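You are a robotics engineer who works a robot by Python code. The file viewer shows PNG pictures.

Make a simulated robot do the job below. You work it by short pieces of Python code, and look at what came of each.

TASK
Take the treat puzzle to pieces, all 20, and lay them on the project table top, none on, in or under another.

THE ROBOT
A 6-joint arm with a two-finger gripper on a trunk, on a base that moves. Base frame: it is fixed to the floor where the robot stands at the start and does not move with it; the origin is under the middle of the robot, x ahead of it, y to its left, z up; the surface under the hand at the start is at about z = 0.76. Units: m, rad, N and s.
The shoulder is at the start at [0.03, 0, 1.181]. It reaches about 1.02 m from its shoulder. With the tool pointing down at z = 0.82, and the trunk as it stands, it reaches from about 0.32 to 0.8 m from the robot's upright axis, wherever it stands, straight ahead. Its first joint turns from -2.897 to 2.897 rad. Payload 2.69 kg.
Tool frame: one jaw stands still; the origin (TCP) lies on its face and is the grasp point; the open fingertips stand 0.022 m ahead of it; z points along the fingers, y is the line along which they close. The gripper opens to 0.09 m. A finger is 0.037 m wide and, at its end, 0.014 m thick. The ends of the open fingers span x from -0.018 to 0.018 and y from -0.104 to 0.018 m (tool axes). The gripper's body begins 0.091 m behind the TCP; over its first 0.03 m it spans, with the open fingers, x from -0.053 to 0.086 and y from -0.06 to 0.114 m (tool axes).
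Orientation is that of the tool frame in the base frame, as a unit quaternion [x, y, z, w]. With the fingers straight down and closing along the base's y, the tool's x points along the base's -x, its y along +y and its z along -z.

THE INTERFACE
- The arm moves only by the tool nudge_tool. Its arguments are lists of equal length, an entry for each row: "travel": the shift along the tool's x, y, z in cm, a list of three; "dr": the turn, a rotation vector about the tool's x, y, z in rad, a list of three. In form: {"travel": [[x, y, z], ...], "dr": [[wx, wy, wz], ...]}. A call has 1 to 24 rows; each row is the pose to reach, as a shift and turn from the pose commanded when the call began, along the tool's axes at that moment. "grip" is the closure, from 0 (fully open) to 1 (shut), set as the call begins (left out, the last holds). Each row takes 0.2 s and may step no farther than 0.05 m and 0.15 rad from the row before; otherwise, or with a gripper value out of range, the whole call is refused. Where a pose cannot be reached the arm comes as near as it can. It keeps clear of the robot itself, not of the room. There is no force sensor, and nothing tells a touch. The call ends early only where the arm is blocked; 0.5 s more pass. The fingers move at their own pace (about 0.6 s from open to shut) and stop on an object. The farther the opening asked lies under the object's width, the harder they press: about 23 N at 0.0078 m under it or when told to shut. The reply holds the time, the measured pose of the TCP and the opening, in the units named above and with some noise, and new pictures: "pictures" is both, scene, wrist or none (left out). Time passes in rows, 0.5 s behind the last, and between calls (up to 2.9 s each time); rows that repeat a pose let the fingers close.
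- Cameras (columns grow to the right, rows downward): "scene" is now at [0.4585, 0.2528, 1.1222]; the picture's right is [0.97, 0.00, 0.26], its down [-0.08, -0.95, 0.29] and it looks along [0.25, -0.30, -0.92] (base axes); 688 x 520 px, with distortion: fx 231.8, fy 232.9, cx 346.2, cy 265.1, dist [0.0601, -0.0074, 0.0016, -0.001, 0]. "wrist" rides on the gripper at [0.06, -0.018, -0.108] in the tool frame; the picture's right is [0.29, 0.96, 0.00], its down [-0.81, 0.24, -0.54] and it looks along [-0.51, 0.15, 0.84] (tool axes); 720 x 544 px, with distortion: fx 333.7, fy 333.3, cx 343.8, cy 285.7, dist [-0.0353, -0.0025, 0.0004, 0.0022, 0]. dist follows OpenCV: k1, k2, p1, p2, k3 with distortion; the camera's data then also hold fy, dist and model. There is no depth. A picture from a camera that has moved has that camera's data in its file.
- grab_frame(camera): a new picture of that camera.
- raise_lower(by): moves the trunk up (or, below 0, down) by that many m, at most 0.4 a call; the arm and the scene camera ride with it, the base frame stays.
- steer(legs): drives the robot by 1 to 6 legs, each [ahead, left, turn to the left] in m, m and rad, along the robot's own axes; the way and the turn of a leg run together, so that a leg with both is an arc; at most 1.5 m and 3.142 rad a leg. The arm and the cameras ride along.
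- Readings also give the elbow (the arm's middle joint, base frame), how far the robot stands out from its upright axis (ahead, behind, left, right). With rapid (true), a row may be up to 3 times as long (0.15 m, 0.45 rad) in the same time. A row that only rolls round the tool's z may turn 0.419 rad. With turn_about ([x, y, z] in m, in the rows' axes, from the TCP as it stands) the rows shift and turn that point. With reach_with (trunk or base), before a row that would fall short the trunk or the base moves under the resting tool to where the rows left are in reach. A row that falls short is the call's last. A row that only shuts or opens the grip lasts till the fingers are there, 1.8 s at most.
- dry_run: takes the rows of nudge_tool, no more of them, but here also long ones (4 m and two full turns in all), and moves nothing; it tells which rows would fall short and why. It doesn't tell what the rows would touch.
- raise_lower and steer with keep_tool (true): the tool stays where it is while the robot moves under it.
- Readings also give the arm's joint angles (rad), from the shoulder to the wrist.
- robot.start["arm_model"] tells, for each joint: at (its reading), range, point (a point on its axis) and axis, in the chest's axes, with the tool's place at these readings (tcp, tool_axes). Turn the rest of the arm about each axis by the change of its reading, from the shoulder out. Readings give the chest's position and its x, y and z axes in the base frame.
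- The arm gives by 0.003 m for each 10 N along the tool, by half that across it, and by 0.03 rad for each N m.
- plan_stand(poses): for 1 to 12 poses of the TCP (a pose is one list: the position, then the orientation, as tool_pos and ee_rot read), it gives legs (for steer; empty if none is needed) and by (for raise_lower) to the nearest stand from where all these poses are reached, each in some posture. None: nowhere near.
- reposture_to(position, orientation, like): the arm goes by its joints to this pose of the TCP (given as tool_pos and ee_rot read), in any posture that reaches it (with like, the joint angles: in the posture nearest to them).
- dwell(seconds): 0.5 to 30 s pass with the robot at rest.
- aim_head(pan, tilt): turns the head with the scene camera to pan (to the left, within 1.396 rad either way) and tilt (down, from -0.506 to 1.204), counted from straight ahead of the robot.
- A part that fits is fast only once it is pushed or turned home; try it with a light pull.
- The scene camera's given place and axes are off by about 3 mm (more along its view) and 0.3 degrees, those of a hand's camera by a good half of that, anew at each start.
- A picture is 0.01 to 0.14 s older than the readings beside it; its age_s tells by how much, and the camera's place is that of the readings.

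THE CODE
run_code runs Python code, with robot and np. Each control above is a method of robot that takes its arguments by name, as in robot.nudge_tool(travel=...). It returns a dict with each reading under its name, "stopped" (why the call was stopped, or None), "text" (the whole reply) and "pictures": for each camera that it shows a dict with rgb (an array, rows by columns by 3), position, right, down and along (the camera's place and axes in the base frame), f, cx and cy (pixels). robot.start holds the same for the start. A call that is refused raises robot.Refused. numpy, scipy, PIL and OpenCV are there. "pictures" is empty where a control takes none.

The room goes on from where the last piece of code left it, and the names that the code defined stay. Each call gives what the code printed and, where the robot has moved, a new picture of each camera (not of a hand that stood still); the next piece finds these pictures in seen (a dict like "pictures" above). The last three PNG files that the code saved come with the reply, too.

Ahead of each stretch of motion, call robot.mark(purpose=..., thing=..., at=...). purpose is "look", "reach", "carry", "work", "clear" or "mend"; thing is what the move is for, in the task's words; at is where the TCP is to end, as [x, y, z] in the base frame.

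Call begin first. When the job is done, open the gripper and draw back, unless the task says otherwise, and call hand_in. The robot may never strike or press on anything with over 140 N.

Request:
begin()

```text
The code runs in /workdir/runs/start0.
time_s: 0.0
tool_pos: [0.4342, 0.1665, 1.0495]
ee_rot: [0.0, 1.0, 0.0, -0.001]
grip_width: 0.0902
joint angles: [-0.391, 0.323, 0.0, 2.133, -0.002, 0.686, 0.391]
elbow: [0.1842, 0.0624, 1.5509]
trunk travel left (down, up): [-0.25, 0.29]
robot x, y, heading: [0.0, 0.0009, 0.003]
stands out: [0.5, 0.27, 0.284, 0.27]
chest position: [0.0037, 0.0009, 1.181]
chest axes: [[1.0, 0.0, -0.0023], [0.0, 1.0, -0.0008], [0.0023, 0.0008, 1.0]]
head pan, tilt: [-0.265, 0.305]
at 0 s; pictures: scene, wrist
```

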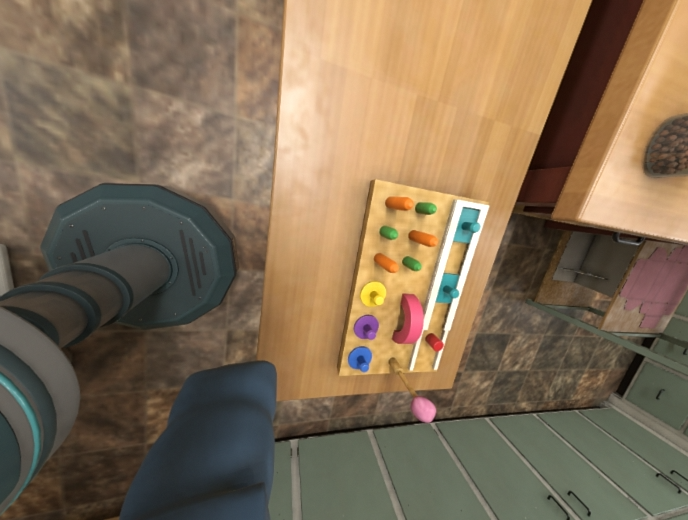

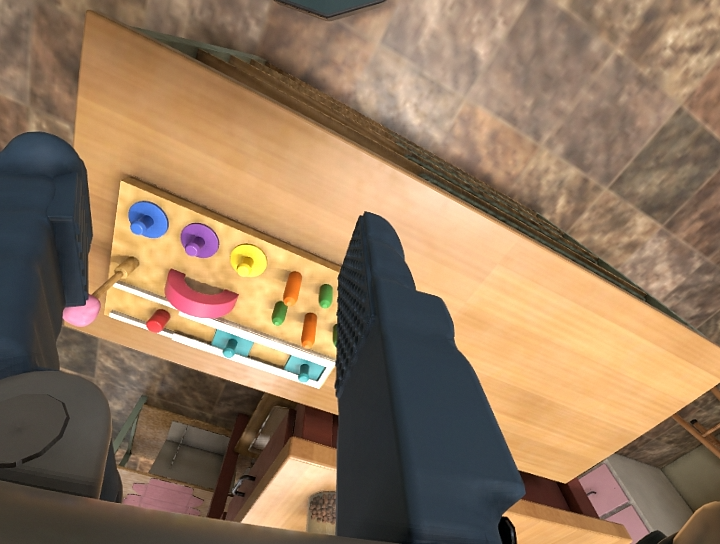

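```python
import cv2, os
from PIL import Image
print(robot.start.keys())
for k,v in robot.start.items():
    if k!='pictures': print(k, v)
P=robot.start['pictures']
for c in P:
    print(c,{k:v for k,v in P[c].items() if k!='rgb'})
def crop(p,box,s,name):
    im=Image.fromarray(p['rgb']).crop(box)
    im=im.resize((im.width*s,im.height*s),Image.BICUBIC); im.save(name)
crop(P['scene'],(320,160,520,440),4,'a.png')
crop(P['wrist'],(50,160,370,410),4,'b.png')
print(os.getcwd())
```

```text
dict_keys(['stopped', 'text', 'time_s', 'tool_pos', 'ee_rot', 'grip_width', 'joint angles', 'elbow', 'trunk travel left (down, up)', 'robot x, y, heading', 'stands out', 'chest position', 'chest axes', 'head pan, tilt', 'pictures', 'arm_model'])
stopped None
text time_s: 0.0
tool_pos: [0.4342, 0.1665, 1.0495]
ee_rot: [0.0, 1.0, 0.0, -0.001]
grip_width: 0.0902
joint angles: [-0.391, 0.323, 0.0, 2.133, -0.002, 0.686, 0.391]
elbow: [0.1842, 0.0624, 1.5509]
trunk travel left (down, up): [-0.25, 0.29]
robot x, y, heading: [0.0, 0.0009, 0.003]
stands out: [0.5, 0.27, 0.284, 0.27]
chest position: [0.0037, 0.0009, 1.181]
chest axes: [[1.0, 0.0, -0.0023], [0.0, 1.0, -0.0008], [0.0023, 0.0008, 1.0]]
head pan, tilt: [-0.265, 0.305]
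time_s 0.0
tool_pos [0.4342, 0.1665, 1.0495]
ee_rot [0.0, 1.0, 0.0, -0.001]
grip_width 0.0902
joint angles [-0.391, 0.323, 0.0, 2.133, -0.002, 0.686, 0.391]
elbow [0.1842, 0.0624, 1.5509]
trunk travel left (down, up) [-0.25, 0.29]
robot x, y, heading [0.0, 0.0009, 0.003]
stands out [0.5, 0.27, 0.284, 0.27]
chest position [0.0037, 0.0009, 1.181]
chest axes [[1.0, 0.0, -0.0023], [0.0, 1.0, -0.0008], [0.0023, 0.0008, 1.0]]
head pan, tilt [-0.265, 0.305]
arm_model {'at': [-0.39078, 0.32219, 0.0, 2.13279, -0.00087, 0.68539, 0.3913], 'range': [[-2.86234, 2.86234], [-1.46608, 2.05949], [0.0, 0.0], [0.03491, 2.56563], [-2.86234, 2.86234], [-2.00713, 2.00713], [-3.00197, 3.00197]], 'point': [[0.0276, -0.0008, -0.1724], [0.0272, -0.0009, 0.0007], [0.0626, 0.0137, 0.1163], [0.1798, 0.062, 0.3734], [0.2784, 0.1026, 0.306], [0.4281, 0.1642, 0.1095], [0.4284, 0.1643, 0.0395]], 'axis': [[0.0023, 0.0008, -1.0], [-0.3808, 0.9246, -0.0002], [0.0, 0.0, 0.0], [-0.3808, 0.9246, -0.0002], [0.5879, 0.242, -0.7719], [-0.3815, 0.9244, -0.0007], [0.0037, 0.0008, -1.0]], 'slides': [False, False, False, False, False, False, False], 'tcp': [0.429, 0.1644, -0.1285], 'tool_axes': [[-1.0, -0.0001, -0.0037], [-0.0001, 1.0, 0.0008], [0.0037, 0.0008, -1.0]]}
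scene {'position': array([0.4585, 0.2528, 1.1222]), 'right': array([9.653e-01, 3.000e-04, 2.611e-01]), 'down': array([-0.0785, -0.9534,  0.2914]), 'along': array([ 0.2491, -0.3017, -0.9203]), 'f': 231.8, 'cx': 346.2, 'cy': 265.1, 'fy': 232.9, 'dist': array([ 0.0601, -0.0074,  0.0016, -0.001 ,  0.    ]), 'model': 'radial', 'age_s': 0.022}
wrist {'position': array([0.3738, 0.1488, 1.1577]), 'right': array([-0.2899,  0.9571, -0.001 ]), 'down': array([0.8081, 0.2453, 0.5355]), 'along': array([ 0.5127,  0.1544, -0.8445]), 'f': 333.7, 'cx': 343.8, 'cy': 285.7, 'fy': 333.3, 'dist': array([-0.0353, -0.0025,  0.0004,  0.0022,  0.    ]), 'model': 'radial', 'age_s': 0.029}
/workdir/runs/start0
at 0 s; pictures: a.png, b.png
```

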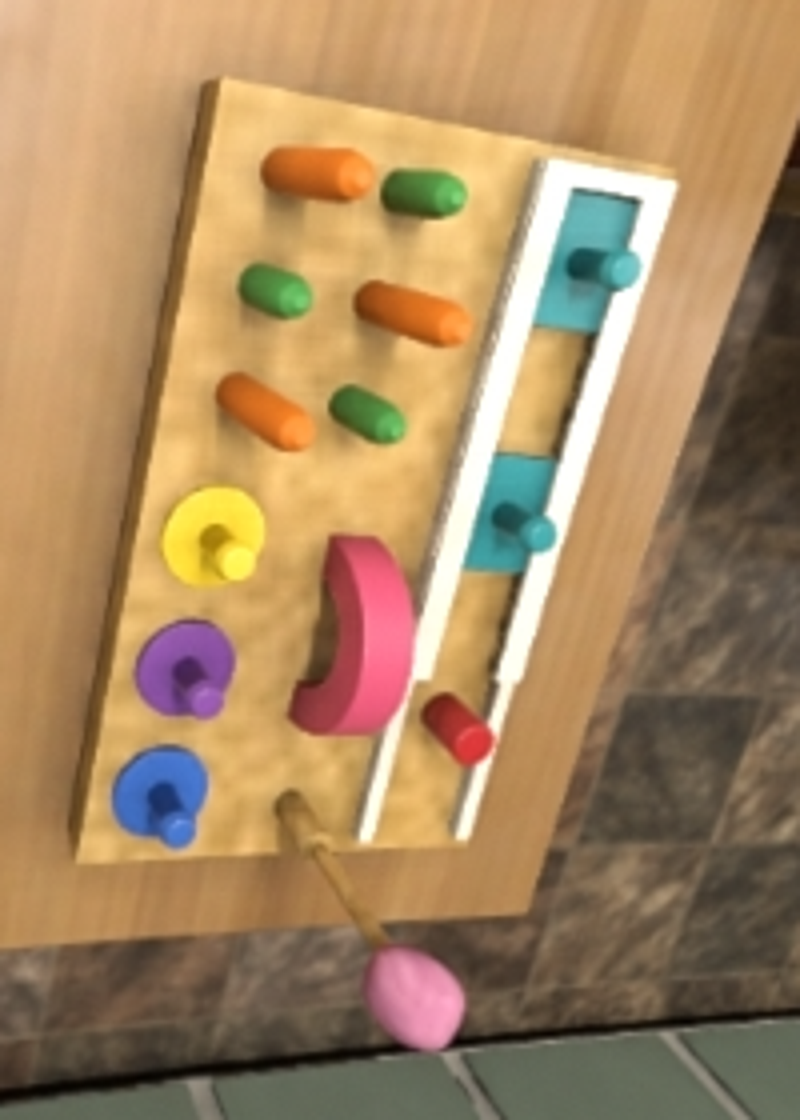

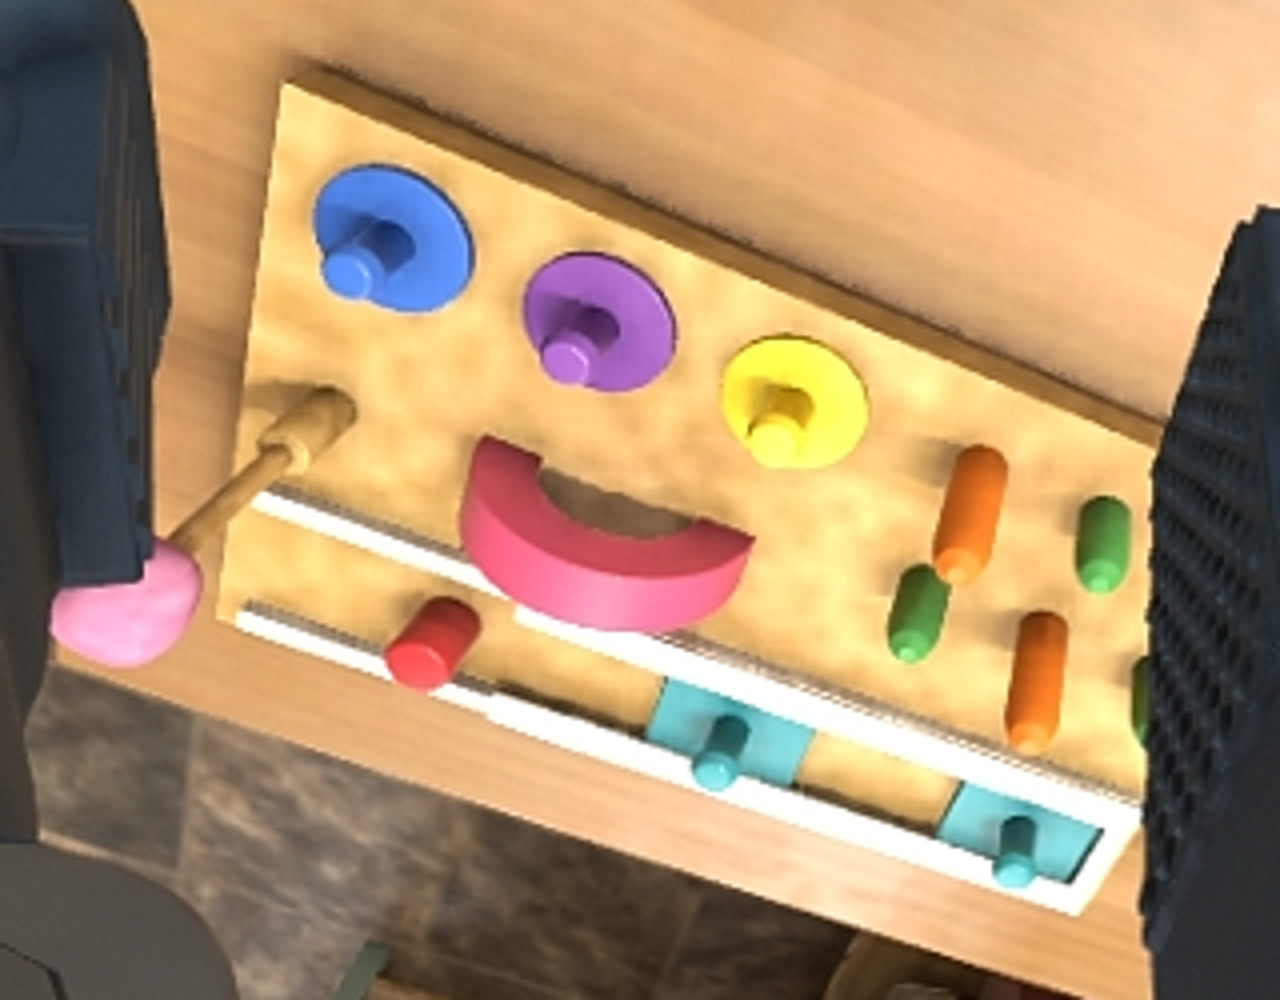

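```python
from scipy.spatial.transform import Rotation as Rot
def K_(p): return np.array([[p['f'],0,p['cx']],[0,p.get('fy',p['f']),p['cy']],[0,0,1.]])
def Rc(p):
    M=np.array([p['right'],p['down'],p['along']],float).T
    u,s,vt=np.linalg.svd(M); return u@vt
def ray(p,uv):
    n=cv2.undistortPointsIter(np.array([[uv]],float),K_(p),np.array(p['dist'],float),None,None,(3,50,1e-9))[0,0]
    d=Rc(p)@np.array([n[0],n[1],1.]); return np.array(p['position'],float),d/np.linalg.norm(d)
def onz(p,uv,z):
    o,d=ray(p,uv); return o+d*(z-o[2])/d[2]
def proj(p,X):
    X=np.atleast_2d(np.array(X,float)); Y=(X-p['position'])@Rc(p)
    uv,_=cv2.projectPoints(Y,np.zeros(3),np.zeros(3),K_(p),np.array(p['dist'],float)); return uv[:,0]
def tri(obs):
    A=np.zeros((3,3));b=np.zeros(3);R=[]
    for p,uv in obs:
        o,d=ray(p,uv);M=np.eye(3)-np.outer(d,d);A+=M;b+=M@o;R.append((o,M))
    X=np.linalg.solve(A,b); return X,[round(float(np.linalg.norm(M@(X-o)))*1000,1) for o,M in R]
np.set_printoptions(precision=4,suppress=True,linewidth=150)
S0,W0=P['scene'],P['wrist']
sa=lambda x,y:(320+(x+.5)/4-.5,160+(y+.5)/4-.5)
wb=lambda x,y:(50+(x+.5)/4-.5,160+(y+.5)/4-.5)
pts={'board near right':((77,862),(285,83)),'board far right':((468,843),(218,618)),
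'blue top':((178,829),(346,273)),'purple top':((206,702),(565,361)),'yellow top':((235,562),(772,443)),
'blue disc':((160,792),(394,238)),'purple disc':((186,667),(601,322)),'yellow disc':((213,536),(796,401)),
'red top':((474,745),(415,664)),'sl1 top':((537,534),(714,770)),'sl2 top':((621,270),(1013,869)),
'o1 tip':((298,436),(957,570)),'g1 tip':((390,429),(908,650)),'g2 tip':((297,301),(1100,582)),'o2 tip':((457,329),(1027,740)),
'pom':((415,997),(126,603)),'sock top':((316,843),(285,452)),'sock base':((292,808),(332,408)),
'rail far left':((677,182),(1078,912)),'rail end near':((366,840),(254,500)),'rail end far':((462,838),(238,622)),
'arch nr':((290,715),(484,436)),'arch nl':((329,537),(755,538)),'table far right':((529,912),(55,660))}
for k,(a,b) in pts.items():
    print(k,*tri([(S0,sa(*a)),(W0,wb(*b))]))
print('table near right',tri([(S0,(276,400)),(W0,(86,11))]))
for uv in [(285,0),(272,200),(258,360),(591,0),(452,388)]: print(uv,onz(S0,uv,0.76))
for uv in [(86,11),(719,358),(566,482)]: print(uv,onz(W0,uv,0.76))
```

```text
board near right [ 0.536  -0.0615  0.7888] [0.8, 0.8]
board far right [ 0.738  -0.0933  0.7922] [0.8, 0.8]
blue top [ 0.5747 -0.0319  0.8145] [1.5, 1.5]
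purple top [0.5838 0.0302 0.8174] [0.9, 0.9]
yellow top [0.5938 0.0909 0.8173] [0.8, 0.8]
blue disc [ 0.5734 -0.0302  0.792 ] [0.6, 0.6]
purple disc [0.5841 0.0305 0.7911] [0.3, 0.3]
yellow disc [0.5937 0.0914 0.7923] [0.1, 0.1]
red top [ 0.7124 -0.0125  0.8184] [0.5, 0.5]
sl1 top [0.7281 0.0892 0.8206] [0.6, 0.6]
sl2 top [0.7461 0.1988 0.8211] [0.4, 0.4]
o1 tip [0.6009 0.1522 0.848 ] [0.2, 0.2]
g1 tip [0.6495 0.1441 0.8282] [0.8, 0.8]
g2 tip [0.6071 0.1949 0.8284] [0.1, 0.1]
o2 tip [0.658  0.1861 0.8482] [0.1, 0.1]
pom [ 0.6354 -0.0465  0.8968] [1.0, 1.0]
sock top [ 0.6382 -0.0499  0.8181] [1.4, 1.4]
sock base [ 0.6364 -0.0487  0.7954] [0.0, 0.0]
rail far left [0.7771 0.2302 0.8079] [0.7, 0.7]
rail end near [ 0.6753 -0.0722  0.7994] [1.1, 1.1]
rail end far [ 0.7258 -0.0787  0.8033] [1.4, 1.4]
arch nr [ 0.6361 -0.0035  0.7898] [0.6, 0.6]
arch nl [0.6452 0.0866 0.7966] [0.4, 0.4]
table far right [ 0.8055 -0.1762  0.7668] [0.7, 0.7]
table near right (array([ 0.4041, -0.1444,  0.7183]), [17.5, 17.5])
(285, 0) [0.4847 0.4548 0.76  ]
(272, 200) [0.4468 0.2402 0.76  ]
(258, 360) [ 0.4013 -0.0215  0.76  ]
(591, 0) [0.9322 0.5136 0.76  ]
(452, 388) [ 0.8117 -0.1848  0.76  ]
(86, 11) [ 0.3866 -0.109   0.76  ]
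(719, 358) [0.5686 0.8858 0.76  ]
(566, 482) [0.9875 0.8789 0.76  ]
at 0 s; pictures: none, as the robot has not moved
```

```python
def avg(cam,n=6):
    fr=[robot.grab_frame(camera=cam) for i in range(n)]
    ps=[f['pictures'][cam] for f in fr]
    p=dict(ps[-1]); p['rgb']=np.mean([q['rgb'].astype(float) for q in ps],0).round().astype(np.uint8)
    for k in ('position','right','down','along'): p[k]=np.mean([q[k] for q in ps],0)
    return p,fr[-1]
S0a,r=avg('scene'); W0a,r=avg('wrist')
print(r['text'])
print(S0a['position'],S0a['along'],W0a['position'],W0a['along'])
crop(W0a,(0,0,720,544),2,'a.png')
def ortho(p,z,x0,x1,y0,y1,res=0.0004,name=None,frame=None):
    # picture: up = +x, left = +y
    xs=np.arange(x1,x0,-res); ys=np.arange(y1,y0,-res)
    X,Y=np.meshgrid(xs,ys,indexing='ij')
    Pn=np.stack([X.ravel(),Y.ravel(),np.full(X.size,z)],1)
    if frame is not None: Pn=frame(Pn)
    C=(Pn-p['position'])@Rc(p); x=C[:,0]/C[:,2]; y=C[:,1]/C[:,2]; k1,k2,p1,p2,k3=p['dist']
    r2=x*x+y*y; f=1+k1*r2+k2*r2**2+k3*r2**3
    u=(x*f+2*p1*x*y+p2*(r2+2*x*x))*p['f']+p['cx']; v=(y*f+p1*(r2+2*y*y)+2*p2*x*y)*p['fy']+p['cy']
    bad=(C[:,2]<0.01)|(r2>4.5); u[bad]=-100
    im=cv2.remap(p['rgb'],u.reshape(X.shape).astype(np.float32),v.reshape(X.shape).astype(np.float32),cv2.INTER_CUBIC)
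    if name: Image.fromarray(im).save(name)
    return im
ortho(S0a,0.79,0.48,0.84,-0.14,0.34,0.0004,'b.png');ortho(W0a,0.79,0.48,0.84,-0.14,0.34,0.0004,'c.png')
```

```text
taken
[0.4585 0.2528 1.1222] [ 0.2491 -0.3017 -0.9203] [0.3738 0.1488 1.1577] [ 0.5127  0.1544 -0.8445]
at 0 s; pictures: a.png, b.png, c.png
```

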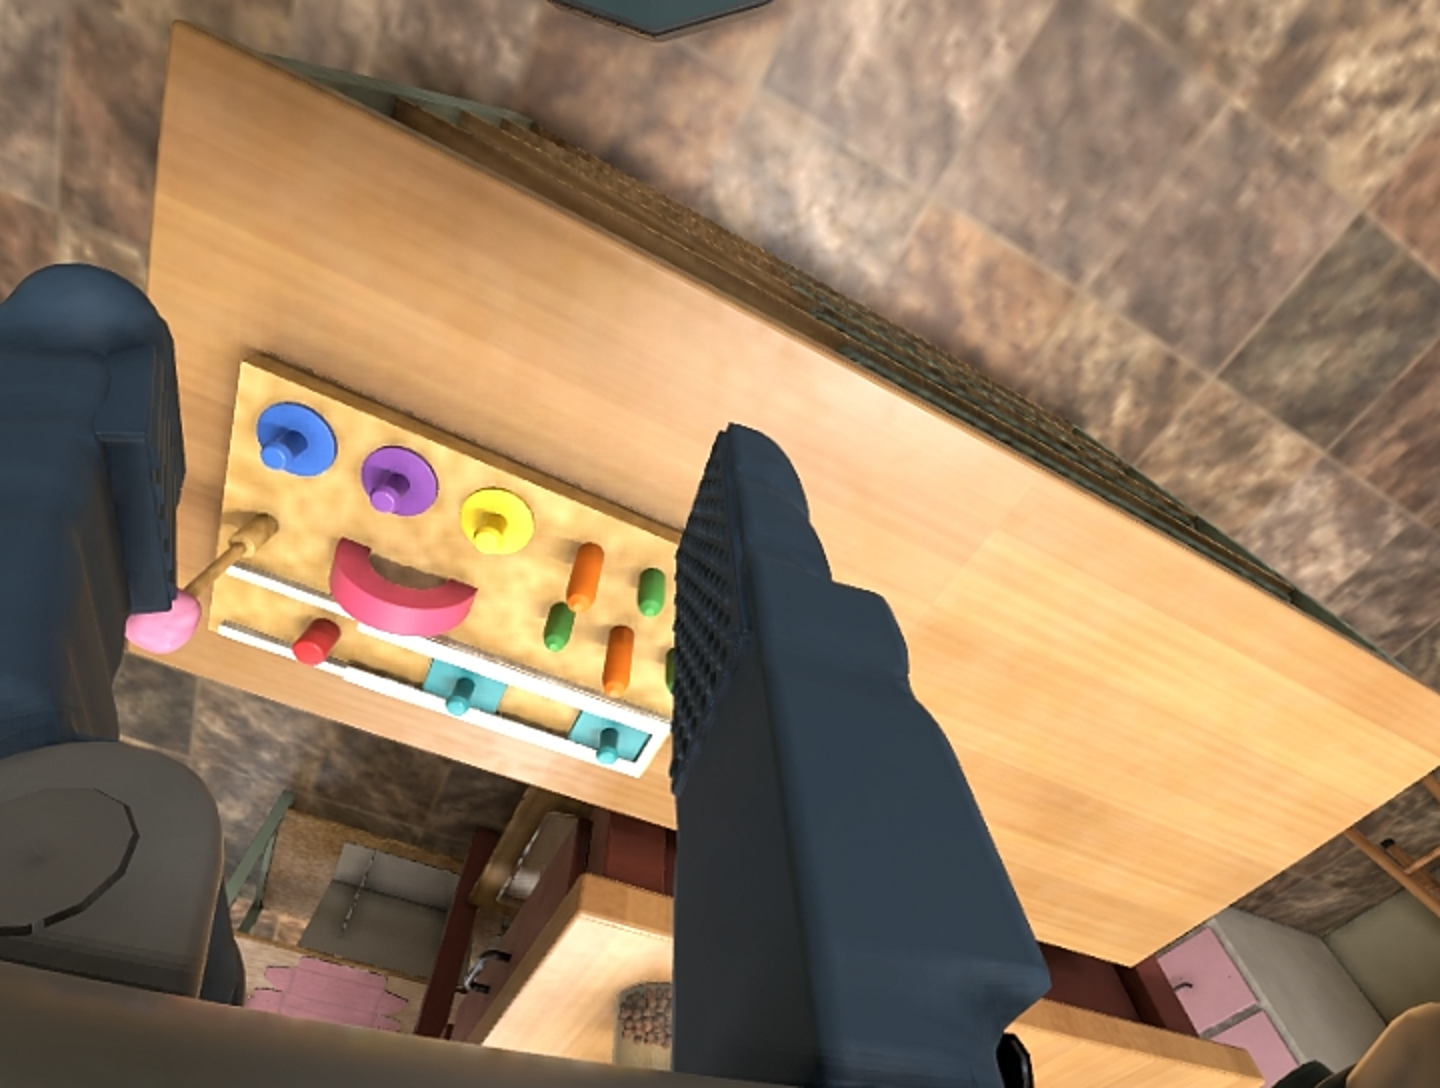

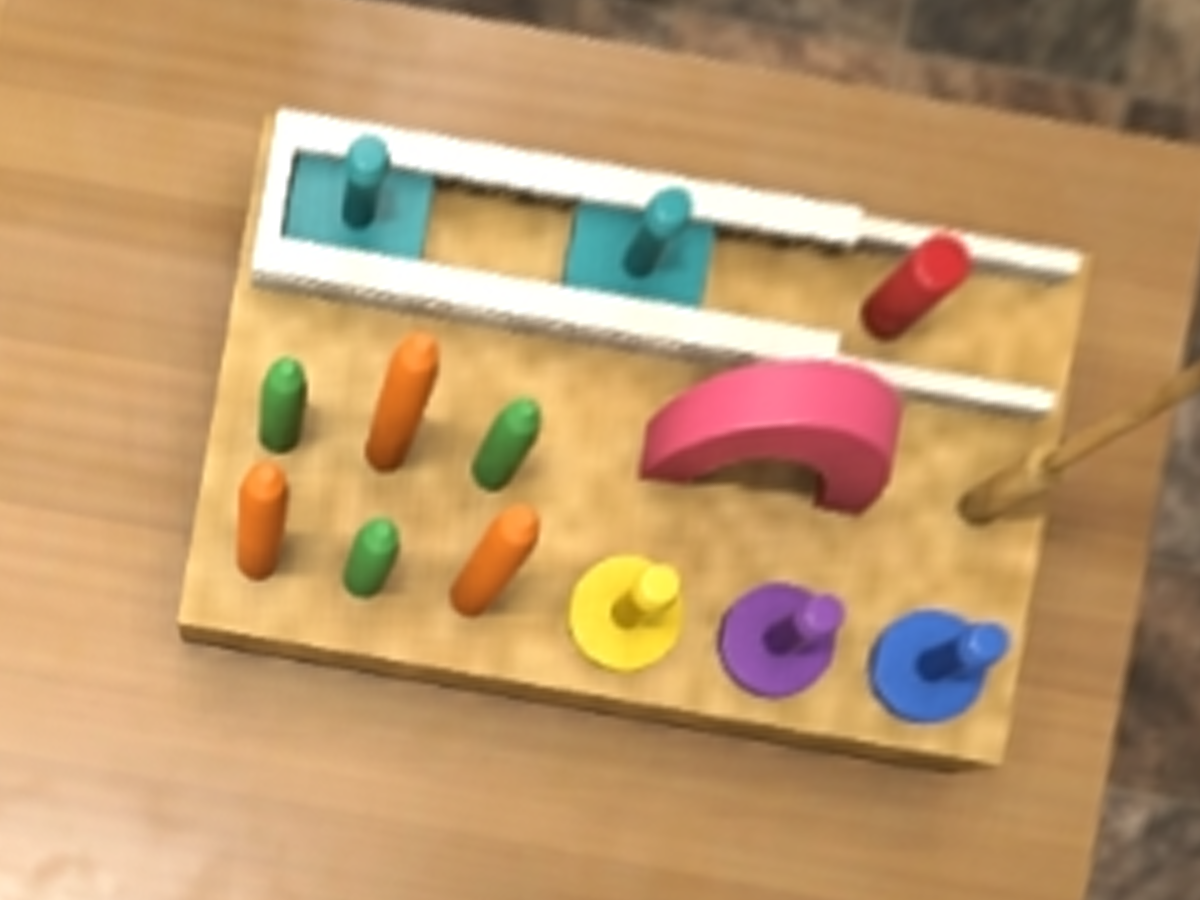

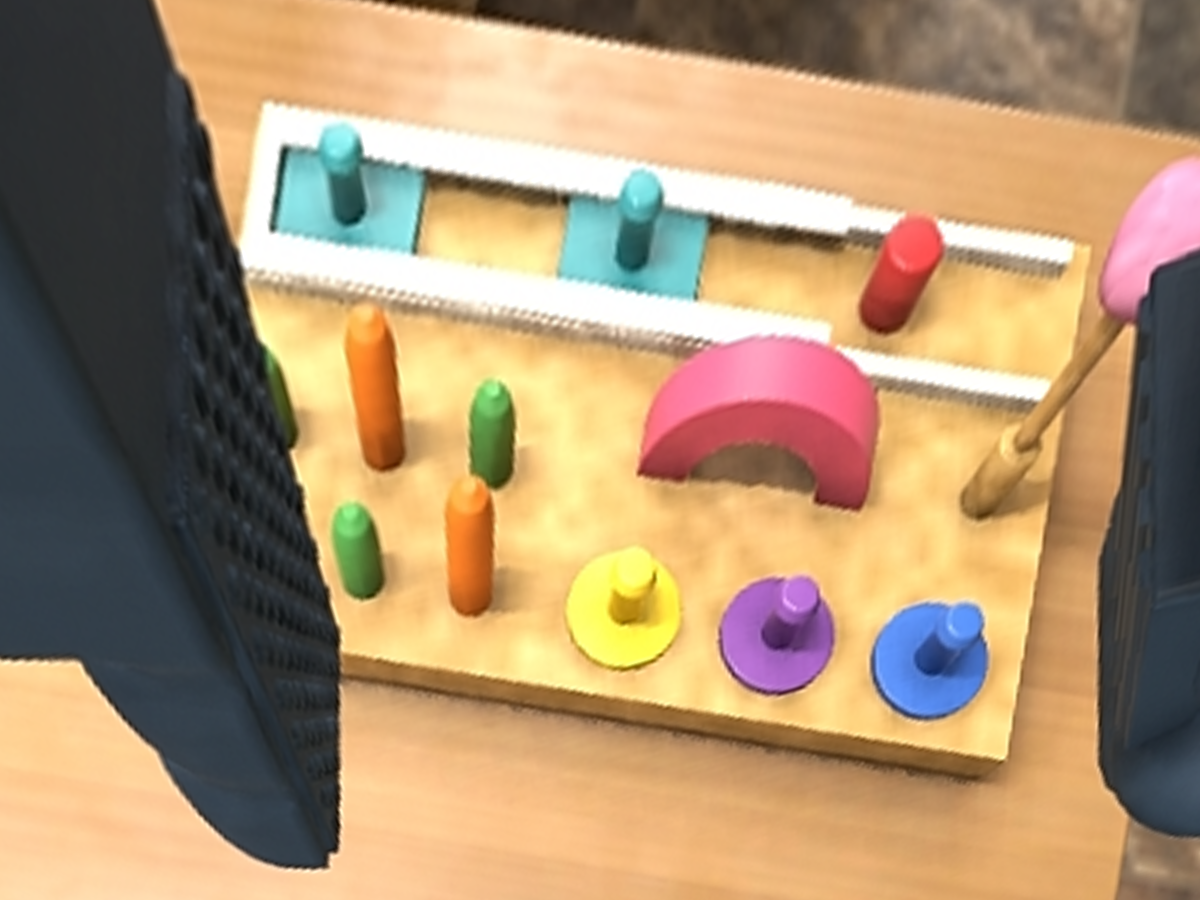

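```python
from scipy.spatial.transform import Slerp
TH=np.radians(-9.76); O=np.array([0.535,-0.0605,0])
U=np.array([np.cos(TH),np.sin(TH),0]); V=np.array([-np.sin(TH),np.cos(TH),0]); Z=np.array([0,0,1.])
def B(u,v,z): return O+u*U+v*V+z*Z
def toB(X): X=np.array(X)-O; return np.stack([X@U,X@V,X@Z],-1)
R0=np.array([[-1,0,0],[0,1,0],[0,0,-1.]])
def Ry(deg=0): return Rot.from_rotvec(Z*(TH+np.radians(deg))).as_matrix()@R0   # yaw counted from the board
cmd={'p':np.array(robot.start['tool_pos']),'R':Rot.from_quat(robot.start['ee_rot']).as_matrix()}
LOG=[]
def plan(wps,start=None,acc=0.5,wmax=0.65):
    # wps: (pos,R or None,speed,blend)
    p0,Rs=(cmd['p'],cmd['R']) if start is None else start
    Ps=[p0];RR=[Rs];sp=[];bl=[]
    for w in wps:
        Ps.append(np.array(w[0],float));RR.append(RR[-1] if w[1] is None else w[1]);sp.append(w[2]);bl.append(w[3] if len(w)>3 else 0)
    n=len(wps);L=[max(np.linalg.norm(Ps[i+1]-Ps[i]),1e-6) for i in range(n)]
    sl=Slerp(np.arange(n+1),Rot.from_matrix(np.array(RR)))
    def lin(t):
        i=min(int(t),n-1);return Ps[i]+(Ps[i+1]-Ps[i])*(t-i)
    ts=np.linspace(0,n,n*200+1);pts=np.array([lin(t) for t in ts])
    for i in range(1,n):
        b=bl[i-1]
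        if b<=0: continue
        a0=min(b/L[i-1],0.5 if i>1 else 0.9);a1=min(b/L[i],0.5 if i<n-1 else 0.9)
        m=(ts>=i-a0)&(ts<=i+a1);s=np.where(ts[m]<i,0.5*(ts[m]-(i-a0))/a0,0.5+0.5*(ts[m]-i)/a1)[:,None]
        pts[m]=(1-s)**2*lin(i-a0)+2*s*(1-s)*Ps[i]+s**2*lin(i+a1)
    rs=sl(ts);ds=np.linalg.norm(np.diff(pts,axis=0),axis=1);da=(rs[:-1].inv()*rs[1:]).magnitude()
    vm=np.array([sp[min(int(t),n-1)] for t in (ts[:-1]+ts[1:])/2])
    de=np.maximum(np.maximum(ds,da*0.23/wmax),1e-9); vm=np.minimum(np.where(ds>=de*0.999,vm,vm*de/np.maximum(ds,1e-9)),0.23)
    v=np.r_[0.02,np.minimum(vm[:-1],vm[1:]),0.01]
    for i in range(len(de)): v[i+1]=min(v[i+1],np.sqrt(v[i]**2+2*acc*de[i]))
    for i in range(len(de)-1,-1,-1): v[i]=min(v[i],np.sqrt(v[i+1]**2+2*acc*de[i]))
    T=np.r_[0,np.cumsum(de/((v[:-1]+v[1:])/2))];N=max(1,int(np.ceil(T[-1]/0.2)))
    tt=np.interp(np.arange(1,N+1)*T[-1]/N,T,ts)
    return [(np.array([np.interp(t,ts,pts[:,k]) for k in range(3)]),sl(t).as_matrix()) for t in tt]
def rel(rows):
    p,R=cmd['p'],cmd['R']
    return [list(map(float,R.T@(q-p)*100)) for q,_ in rows],[list(map(float,Rot.from_matrix(R.T@Q).as_rotvec())) for _,Q in rows]
def G(w): return float(np.clip(1-w/0.09,0,1))
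def send(rows,grip=None,pics='none',**kw):
    global last
    while rows:
        part,rows=rows[:24],rows[24:]
        t,d=rel(part);a=dict(travel=t,dr=d,pictures=pics if not rows else 'none',**kw)
        if grip is not None:a['grip']=grip
        r=robot.nudge_tool(**a);last=r;LOG.append(r)
        cmd['p'],cmd['R']=part[-1]
        e=np.array(r['tool_pos'])-cmd['p'];er=Rot.from_matrix(Rot.from_quat(r['ee_rot']).as_matrix()@cmd['R'].T).as_rotvec()
        print('t',r['time_s'],'rows',len(part),'B',toB(r['tool_pos']),'err mm',(e*1000).round(1),'rot',er.round(3),'w',r['grip_width'],'stop',r['stopped'])
        if r['stopped']: print(r['text']); raise RuntimeError('stopped')
    return r
def go(wps,grip=None,pics='none',**kw): return send(plan(wps),grip,pics,**kw)
def setgrip(g,pics='none'): return send([(cmd['p'],cmd['R'])],g,pics)
def dry(rows):
    t,d=rel(rows); r=robot.dry_run(travel=t,dr=d); print(r['text'])
def mark(p,t,at): robot.mark(purpose=p,thing=t,at=[float(x) for x in at])
for k,(a,b) in pts.items(): print(k,toB(tri([(S0,sa(*a)),(W0,wb(*b))])[0]))
c=np.array([0.5937,0.0914,0]); tgt=c+V*0.012+Z*0.875
mark('reach','yellow lid',c+V*0.008+Z*0.82)
r=go([(tgt+Z*0.06,Ry(0),0.23,0.05),(tgt,None,0.2)],grip=G(0.036))
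print(r['text'])
```

```text
board near right [ 0.0012 -0.0008  0.7888]
board far right [0.2057 0.0021 0.7922]
blue top [0.0343 0.035  0.8145]
purple top [0.0327 0.0977 0.8174]
yellow top [0.0323 0.1592 0.8173]
blue disc [0.0327 0.0364 0.792 ]
purple disc [0.033  0.098  0.7911]
yellow disc [0.0321 0.1597 0.7923]
red top [0.1667 0.0774 0.8184]
sl1 top [0.1649 0.1802 0.8206]
sl2 top [0.1641 0.2914 0.8211]
o1 tip [0.0289 0.2208 0.848 ]
g1 tip [0.0782 0.221  0.8282]
g2 tip [0.0278 0.2639 0.8284]
o2 tip [0.0794 0.2639 0.8482]
pom [0.0966 0.0308 0.8968]
sock top [0.0999 0.028  0.8181]
sock base [0.0979 0.0288 0.7954]
rail far left [0.1893 0.3275 0.8079]
rail end near [0.1402 0.0123 0.7994]
rail end far [0.1911 0.0144 0.8033]
arch nr [0.09   0.0733 0.7898]
arch nl [0.0837 0.1637 0.7966]
table far right [ 0.2862 -0.0682  0.7668]
t 2.7 rows 8 B [0.0308 0.1712 0.876 ] err mm [-1.3 -0.2  1. ] rot [-0.004 -0.006  0.002] w 0.036 stop None
time_s: 2.7
tool_pos: [0.5944, 0.103, 0.876]
ee_rot: [0.084, 0.996, -0.002, 0.003]
grip_width: 0.036
joint angles: [-0.182, 0.869, 0.0, 1.71, -0.009, 0.555, 0.356]
elbow: [0.3584, 0.061, 1.4122]
joints allow a turn about the tool's z of: [2.618, -3.316]
trunk travel left (down, up): [-0.25, 0.29]
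robot x, y, heading: [0.0, 0.0009, 0.003]
stands out: [0.677, 0.27, 0.27, 0.27]
chest position: [0.0043, 0.0009, 1.1808]
chest axes: [[1.0, 0.0, -0.0036], [0.0, 1.0, -0.0006], [0.0036, 0.0006, 1.0]]
head pan, tilt: [-0.265, 0.305]
at 3 s; pictures: scene, wrist
```

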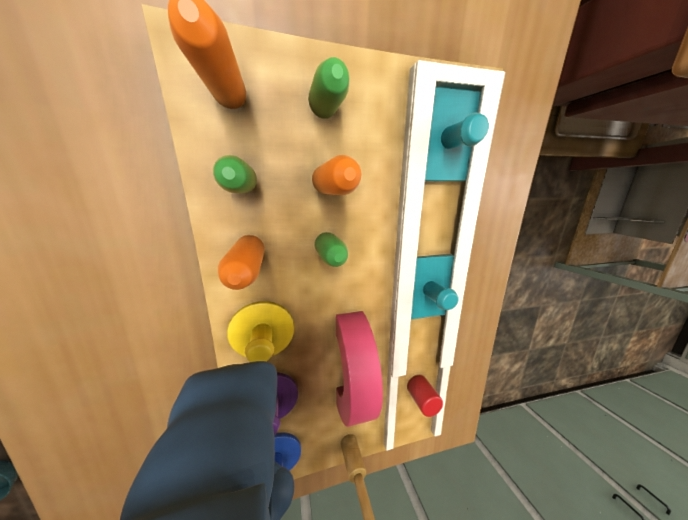

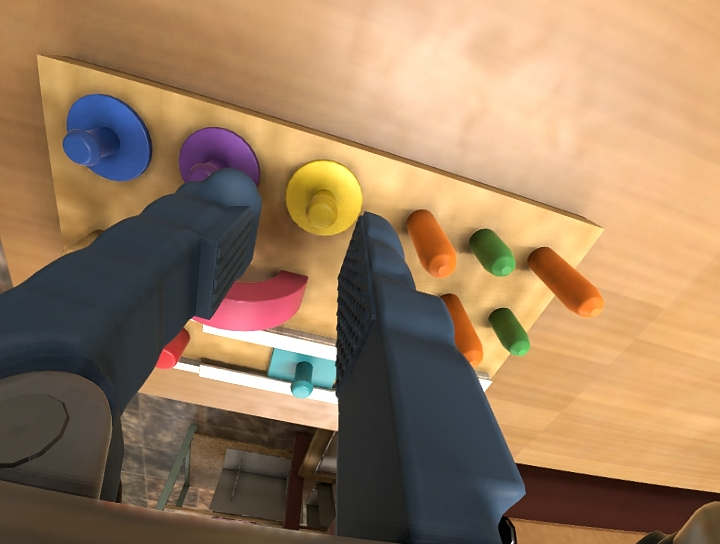

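```python
S1,W1=seen['scene'],seen['wrist']
def toolpose(r): return np.array(r['tool_pos']),Rot.from_quat(r['ee_rot']).as_matrix()
for rr,S,W in ((robot.start,S0,W0),(last,S1,W1)):
    p,R=toolpose(rr)
    for q in (S,W): print(R.T@(q['position']-p),R.T@q['along'],R.T@q['right'])
crop(S1,(120,0,520,520),3,'a.png');crop(W1,(20,30,620,430),3,'b.png')
def fr(Pn): return O+Pn[:,:1]*U+Pn[:,1:2]*V+Pn[:,2:]*Z
a=ortho(S1,0.789,-0.02,0.23,-0.02,0.36,0.0004,frame=fr);b=ortho(W1,0.789,-0.02,0.23,-0.02,0.36,0.0004,frame=fr)
Image.fromarray(np.vstack([a,b])).save('c.png')
```

```text
[-0.0242  0.0863 -0.0727] [-0.2509 -0.3017  0.9198] [-0.9648  0.0003 -0.263 ]
[ 0.0606 -0.0177 -0.1081] [-0.5144  0.1544  0.8435] [0.2899 0.9571 0.0016]
[-0.0242  0.0862 -0.0734] [-0.2491 -0.3002  0.9207] [-0.9654  0.0009 -0.2608]
[ 0.0604 -0.0182 -0.1088] [-0.511   0.1565  0.8452] [ 0.2902  0.957  -0.0016]
at 3 s; pictures: a.png, b.png, c.png
```

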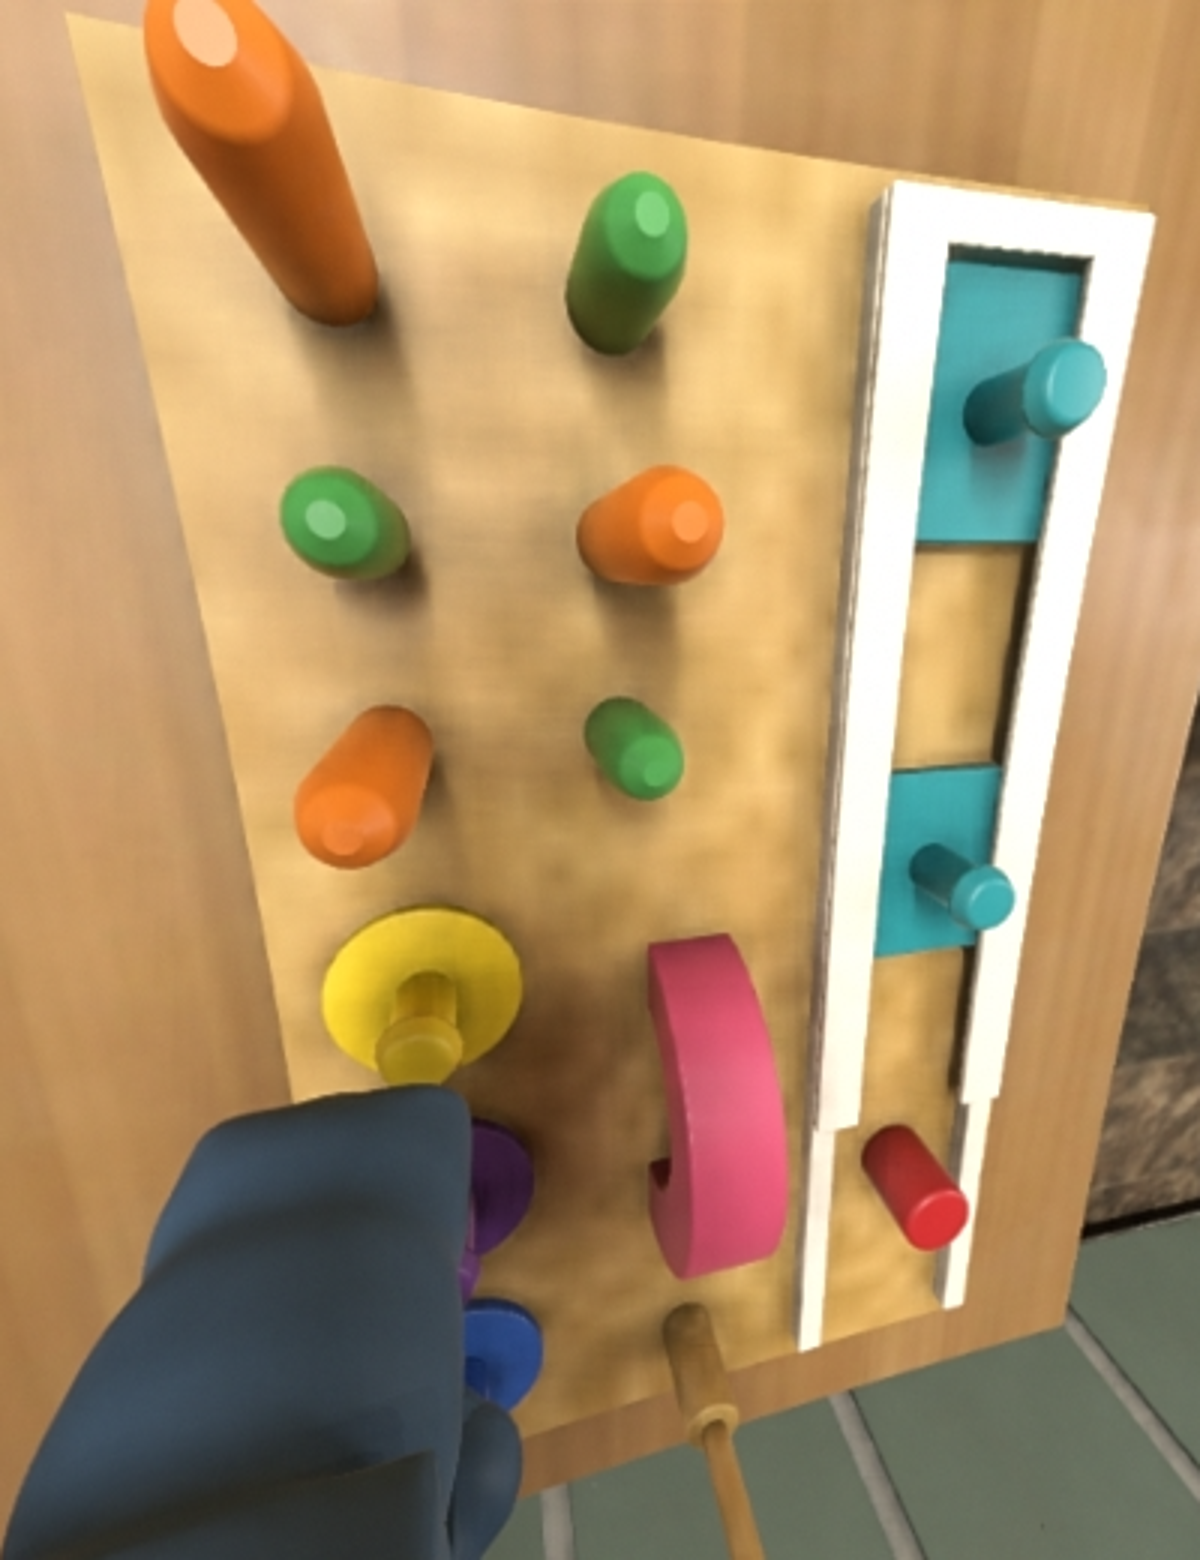

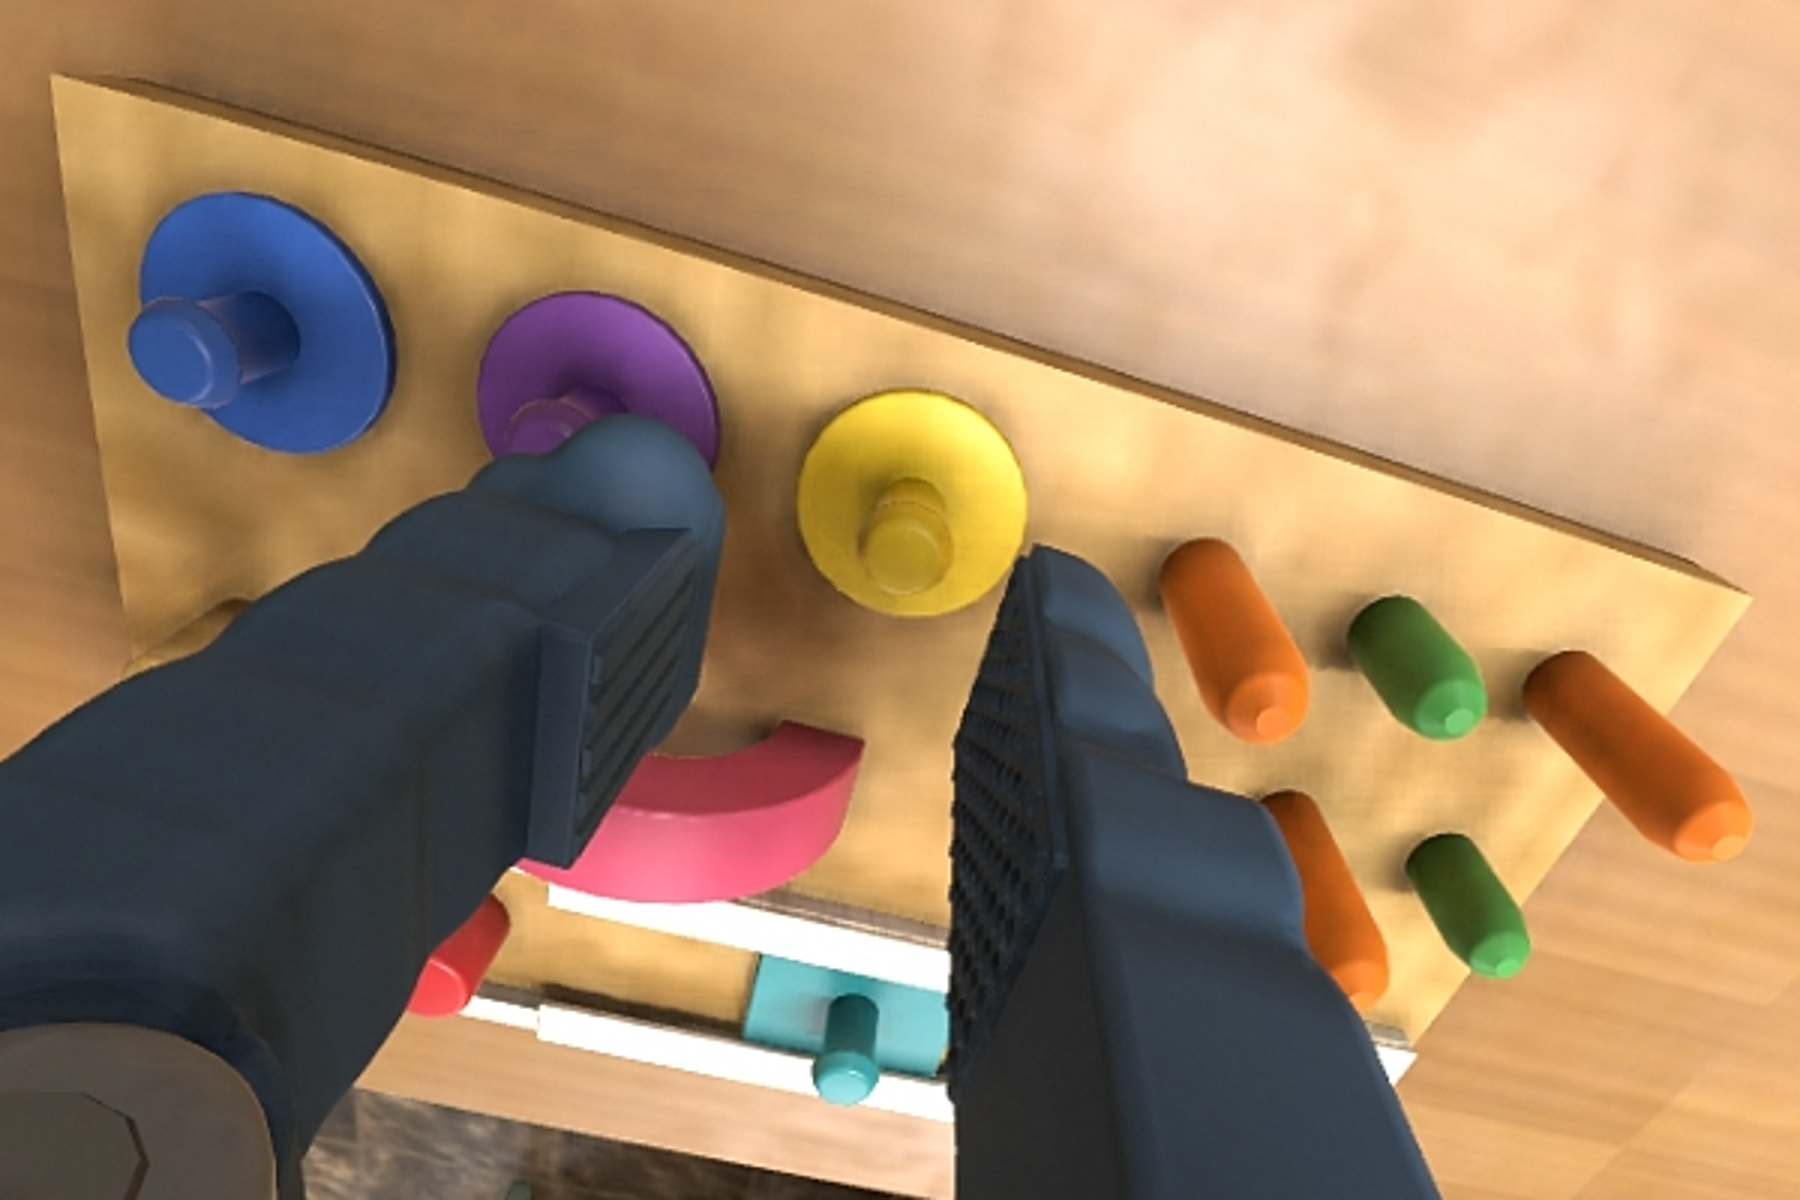

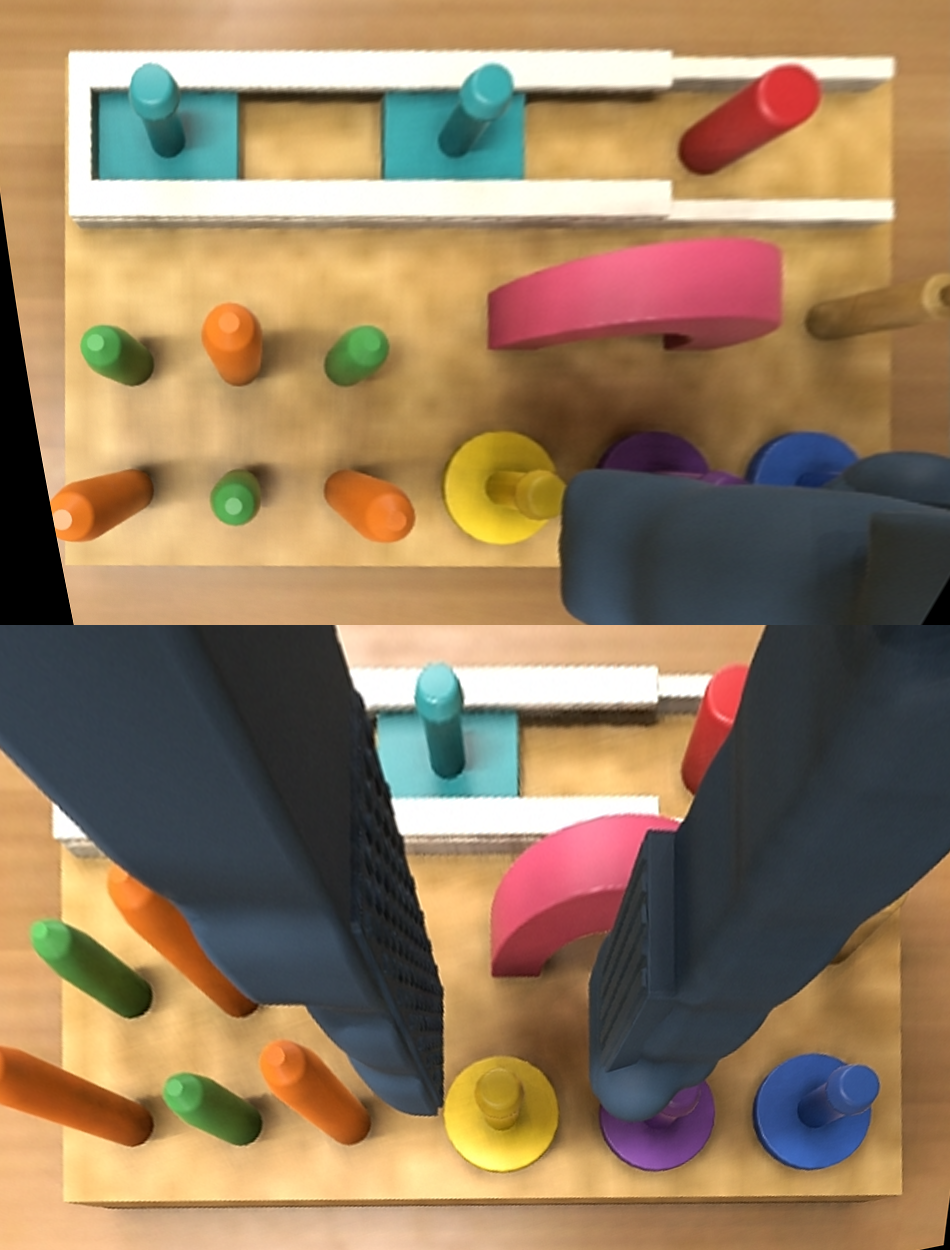

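```python
from scipy.optimize import least_squares
s1=lambda x,y:(120+(x+.5)/3-.5,(y+.5)/3-.5)
w1=lambda x,y:(20+(x+.5)/3-.5,30+(y+.5)/3-.5)
OBS={
'cNR':[(S0,'s',sa(77,862)),(W0,'w',wb(285,83)),(W1,'w',w1(51,74))],
'cNL':[(S0,'s',sa(222,77)),(S1,'s',s1(66,13)),(W1,'w',w1(1752,596))],
'railFL':[(S0,'s',sa(677,182)),(W0,'w',wb(1078,912)),(S1,'s',s1(1155,214))],
'railNL':[(S0,'s',sa(545,159)),(S1,'s',s1(893,181)),(W1,'w',w1(1416,1053))],
'o1':[(S0,'s',sa(298,436)),(W0,'w',wb(957,570)),(S1,'s',s1(344,839)),(W1,'w',w1(1272,721))],
'g1':[(S0,'s',sa(390,429)),(W0,'w',wb(908,650)),(S1,'s',s1(652,773))],
'g2':[(S0,'s',sa(297,301)),(W0,'w',wb(1100,582)),(S1,'s',s1(325,519)),(W1,'w',w1(1459,721))],
'o2':[(S0,'s',sa(457,329)),(W0,'w',wb(1027,740)),(S1,'s',s1(689,521))],
'o3':[(S0,'s',sa(356,175)),(S1,'s',s1(206,32)),(W1,'w',w1(1727,846))],
'g3':[(S0,'s',sa(452,195)),(S1,'s',s1(652,216)),(W1,'w',w1(1508,966))],
'yel':[(S0,'s',sa(235,562)),(W0,'w',wb(772,443)),(S1,'s',s1(418,1058)),(W1,'w',w1(905,557))],
'blue':[(S0,'s',sa(178,829)),(W0,'w',wb(346,273)),(W1,'w',w1(170,357))],
'pur':[(S0,'s',sa(206,702)),(W0,'w',wb(565,361))],
'red':[(S0,'s',sa(474,745)),(W0,'w',wb(415,664)),(S1,'s',s1(937,1219))],
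'sl1':[(S0,'s',sa(537,534)),(W0,'w',wb(714,770)),(S1,'s',s1(988,898)),(W1,'w',w1(844,1084))],
'sl2':[(S0,'s',sa(621,270)),(W0,'w',wb(1013,869)),(S1,'s',s1(1070,385))],
'tabFR':[(S0,'s',sa(529,912)),(W0,'w',wb(55,660)),(S1,'s',s1(1066,1325))],
'archNL':[(S0,'s',sa(329,537)),(W0,'w',wb(755,538)),(S1,'s',s1(649,944)),(W1,'w',w1(865,740))],
'lipF':[(S0,'s',sa(517,682)),(W0,'w',wb(489,714)),(S1,'s',s1(998,1097)),(W1,'w',w1(538,1038))],
'lipN':[(S0,'s',sa(429,679)),(W0,'w',wb(515,618)),(S1,'s',s1(857,1126)),(W1,'w',w1(549,906))],
'sock':[(S0,'s',sa(316,843)),(W0,'w',wb(285,452)),(S1,'s',s1(713,1425))],
}
CAL={'s':np.zeros(6),'w':np.zeros(6)}
def corr(p,k,c=None):
    c=CAL[k] if c is None else c
    R=Rc(p);q=dict(p);q['position']=np.array(p['position'])+R@c[:3];R2=R@Rot.from_rotvec(c[3:]).as_matrix()
    q['right'],q['down'],q['along']=R2.T;return q
def BA(OBS):
    names=list(OBS);X0=np.array([tri([(p,uv) for p,k,uv in OBS[n]])[0] for n in names])
    def res(x):
        c={'s':x[:6],'w':x[6:12]};X=x[12:].reshape(-1,3);o=[]
        for n,Xn in zip(names,X):
            for p,k,uv in OBS[n]: o+=list((proj(corr(p,k,c[k]),Xn)[0]-uv)/0.6)
        o+=list(x[:3]/0.003)+list(x[3:6]/0.005)+list(x[6:9]/0.0018)+list(x[9:12]/0.003);return o
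    s=least_squares(res,np.r_[np.zeros(12),X0.ravel()],loss='soft_l1',x_scale=0.001)
    CAL['s'],CAL['w']=s.x[:6],s.x[6:12];print('cal',CAL,'rms',np.sqrt(np.mean(s.fun**2))*0.6)
    return dict(zip(names,s.x[12:].reshape(-1,3)))
PT=BA(OBS)
for n in PT: print(n,toB(PT[n]))
def intool(p,r):
    t,R=toolpose(r);q=dict(p);q['position']=R.T@(p['position']-t)
    for k in('right','down','along'):q[k]=R.T@p[k]
    return q
WT=intool(corr(W1,'w'),last);ST=intool(corr(S1,'s'),last)
def onplane(p,uv,ax,val):
    o,d=ray(p,uv);return o+d*(val-o[ax])/d[ax]
print('fixed pad')
for q in [(1022,557),(953,742),(1060,868),(955,1090)]: print(onplane(WT,w1(*q),0,0.0185),onplane(WT,w1(*q),0,-0.0185),onplane(WT,w1(*q),1,0))
print('moving pad')
for q in [(690,530),(697,690),(586,632),(568,866)]: print(onplane(WT,w1(*q),0,0.0125),onplane(WT,w1(*q),0,-0.0125),onplane(WT,w1(*q),1,-0.036))
```

```text
cal {'s': array([ 0.0001,  0.0004, -0.0026,  0.003 ,  0.0059, -0.0064]), 'w': array([-0.0009,  0.0002,  0.0011, -0.0041,  0.0003, -0.0002])} rms 0.31428776045175594
cNR [ 0.0042 -0.0005  0.7885]
cNL [0.0018 0.337  0.7852]
railFL [0.2052 0.3328 0.7959]
railNL [0.1408 0.3318 0.7957]
o1 [0.0332 0.221  0.8462]
g1 [0.0844 0.2217 0.8243]
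g2 [0.0329 0.2652 0.8241]
o2 [0.0854 0.2658 0.8442]
o3 [0.0325 0.3095 0.8455]
g3 [0.0848 0.3098 0.8234]
yel [0.0359 0.1596 0.8153]
blue [0.0368 0.0354 0.8159]
pur [0.0365 0.0975 0.8162]
red [0.1744 0.0762 0.8142]
sl1 [0.1746 0.1806 0.8158]
sl2 [0.1744 0.2948 0.815 ]
tabFR [ 0.2952 -0.0702  0.7639]
archNL [0.0923 0.1633 0.7877]
lipF [0.2043 0.0996 0.7981]
lipN [0.1545 0.0996 0.7985]
sock [0.1043 0.0275 0.8174]
fixed pad
[0.0185 0.0003 0.0108] [-0.0185  0.0175  0.1183] [0.0191 0.     0.009 ]
[ 0.0185 -0.0079 -0.0378] [-0.0185  0.002   0.0258] [-0.0111  0.      0.0131]
[ 0.0185  0.0003 -0.0514] [-0.0185  0.0176 -0.0001] [ 0.0192  0.     -0.0523]
[ 0.0185 -0.0073 -0.0729] [-0.0185  0.0032 -0.0412] [-0.0073  0.     -0.0508]
moving pad
[ 0.0125 -0.0388  0.005 ] [-0.0125 -0.0495  0.0652] [ 0.0191 -0.036  -0.011 ]
[ 0.0125 -0.0299 -0.0299] [-0.0125 -0.0358  0.0118] [-0.0133 -0.036   0.0132]
[ 0.0125 -0.0413 -0.0248] [-0.0125 -0.0533  0.0196] [ 0.0235 -0.036  -0.0443]
[ 0.0125 -0.0325 -0.056 ] [-0.0125 -0.0398 -0.0282] [ 0.0004 -0.036  -0.0425]
at 3 s; pictures: none, as the robot has not moved
```

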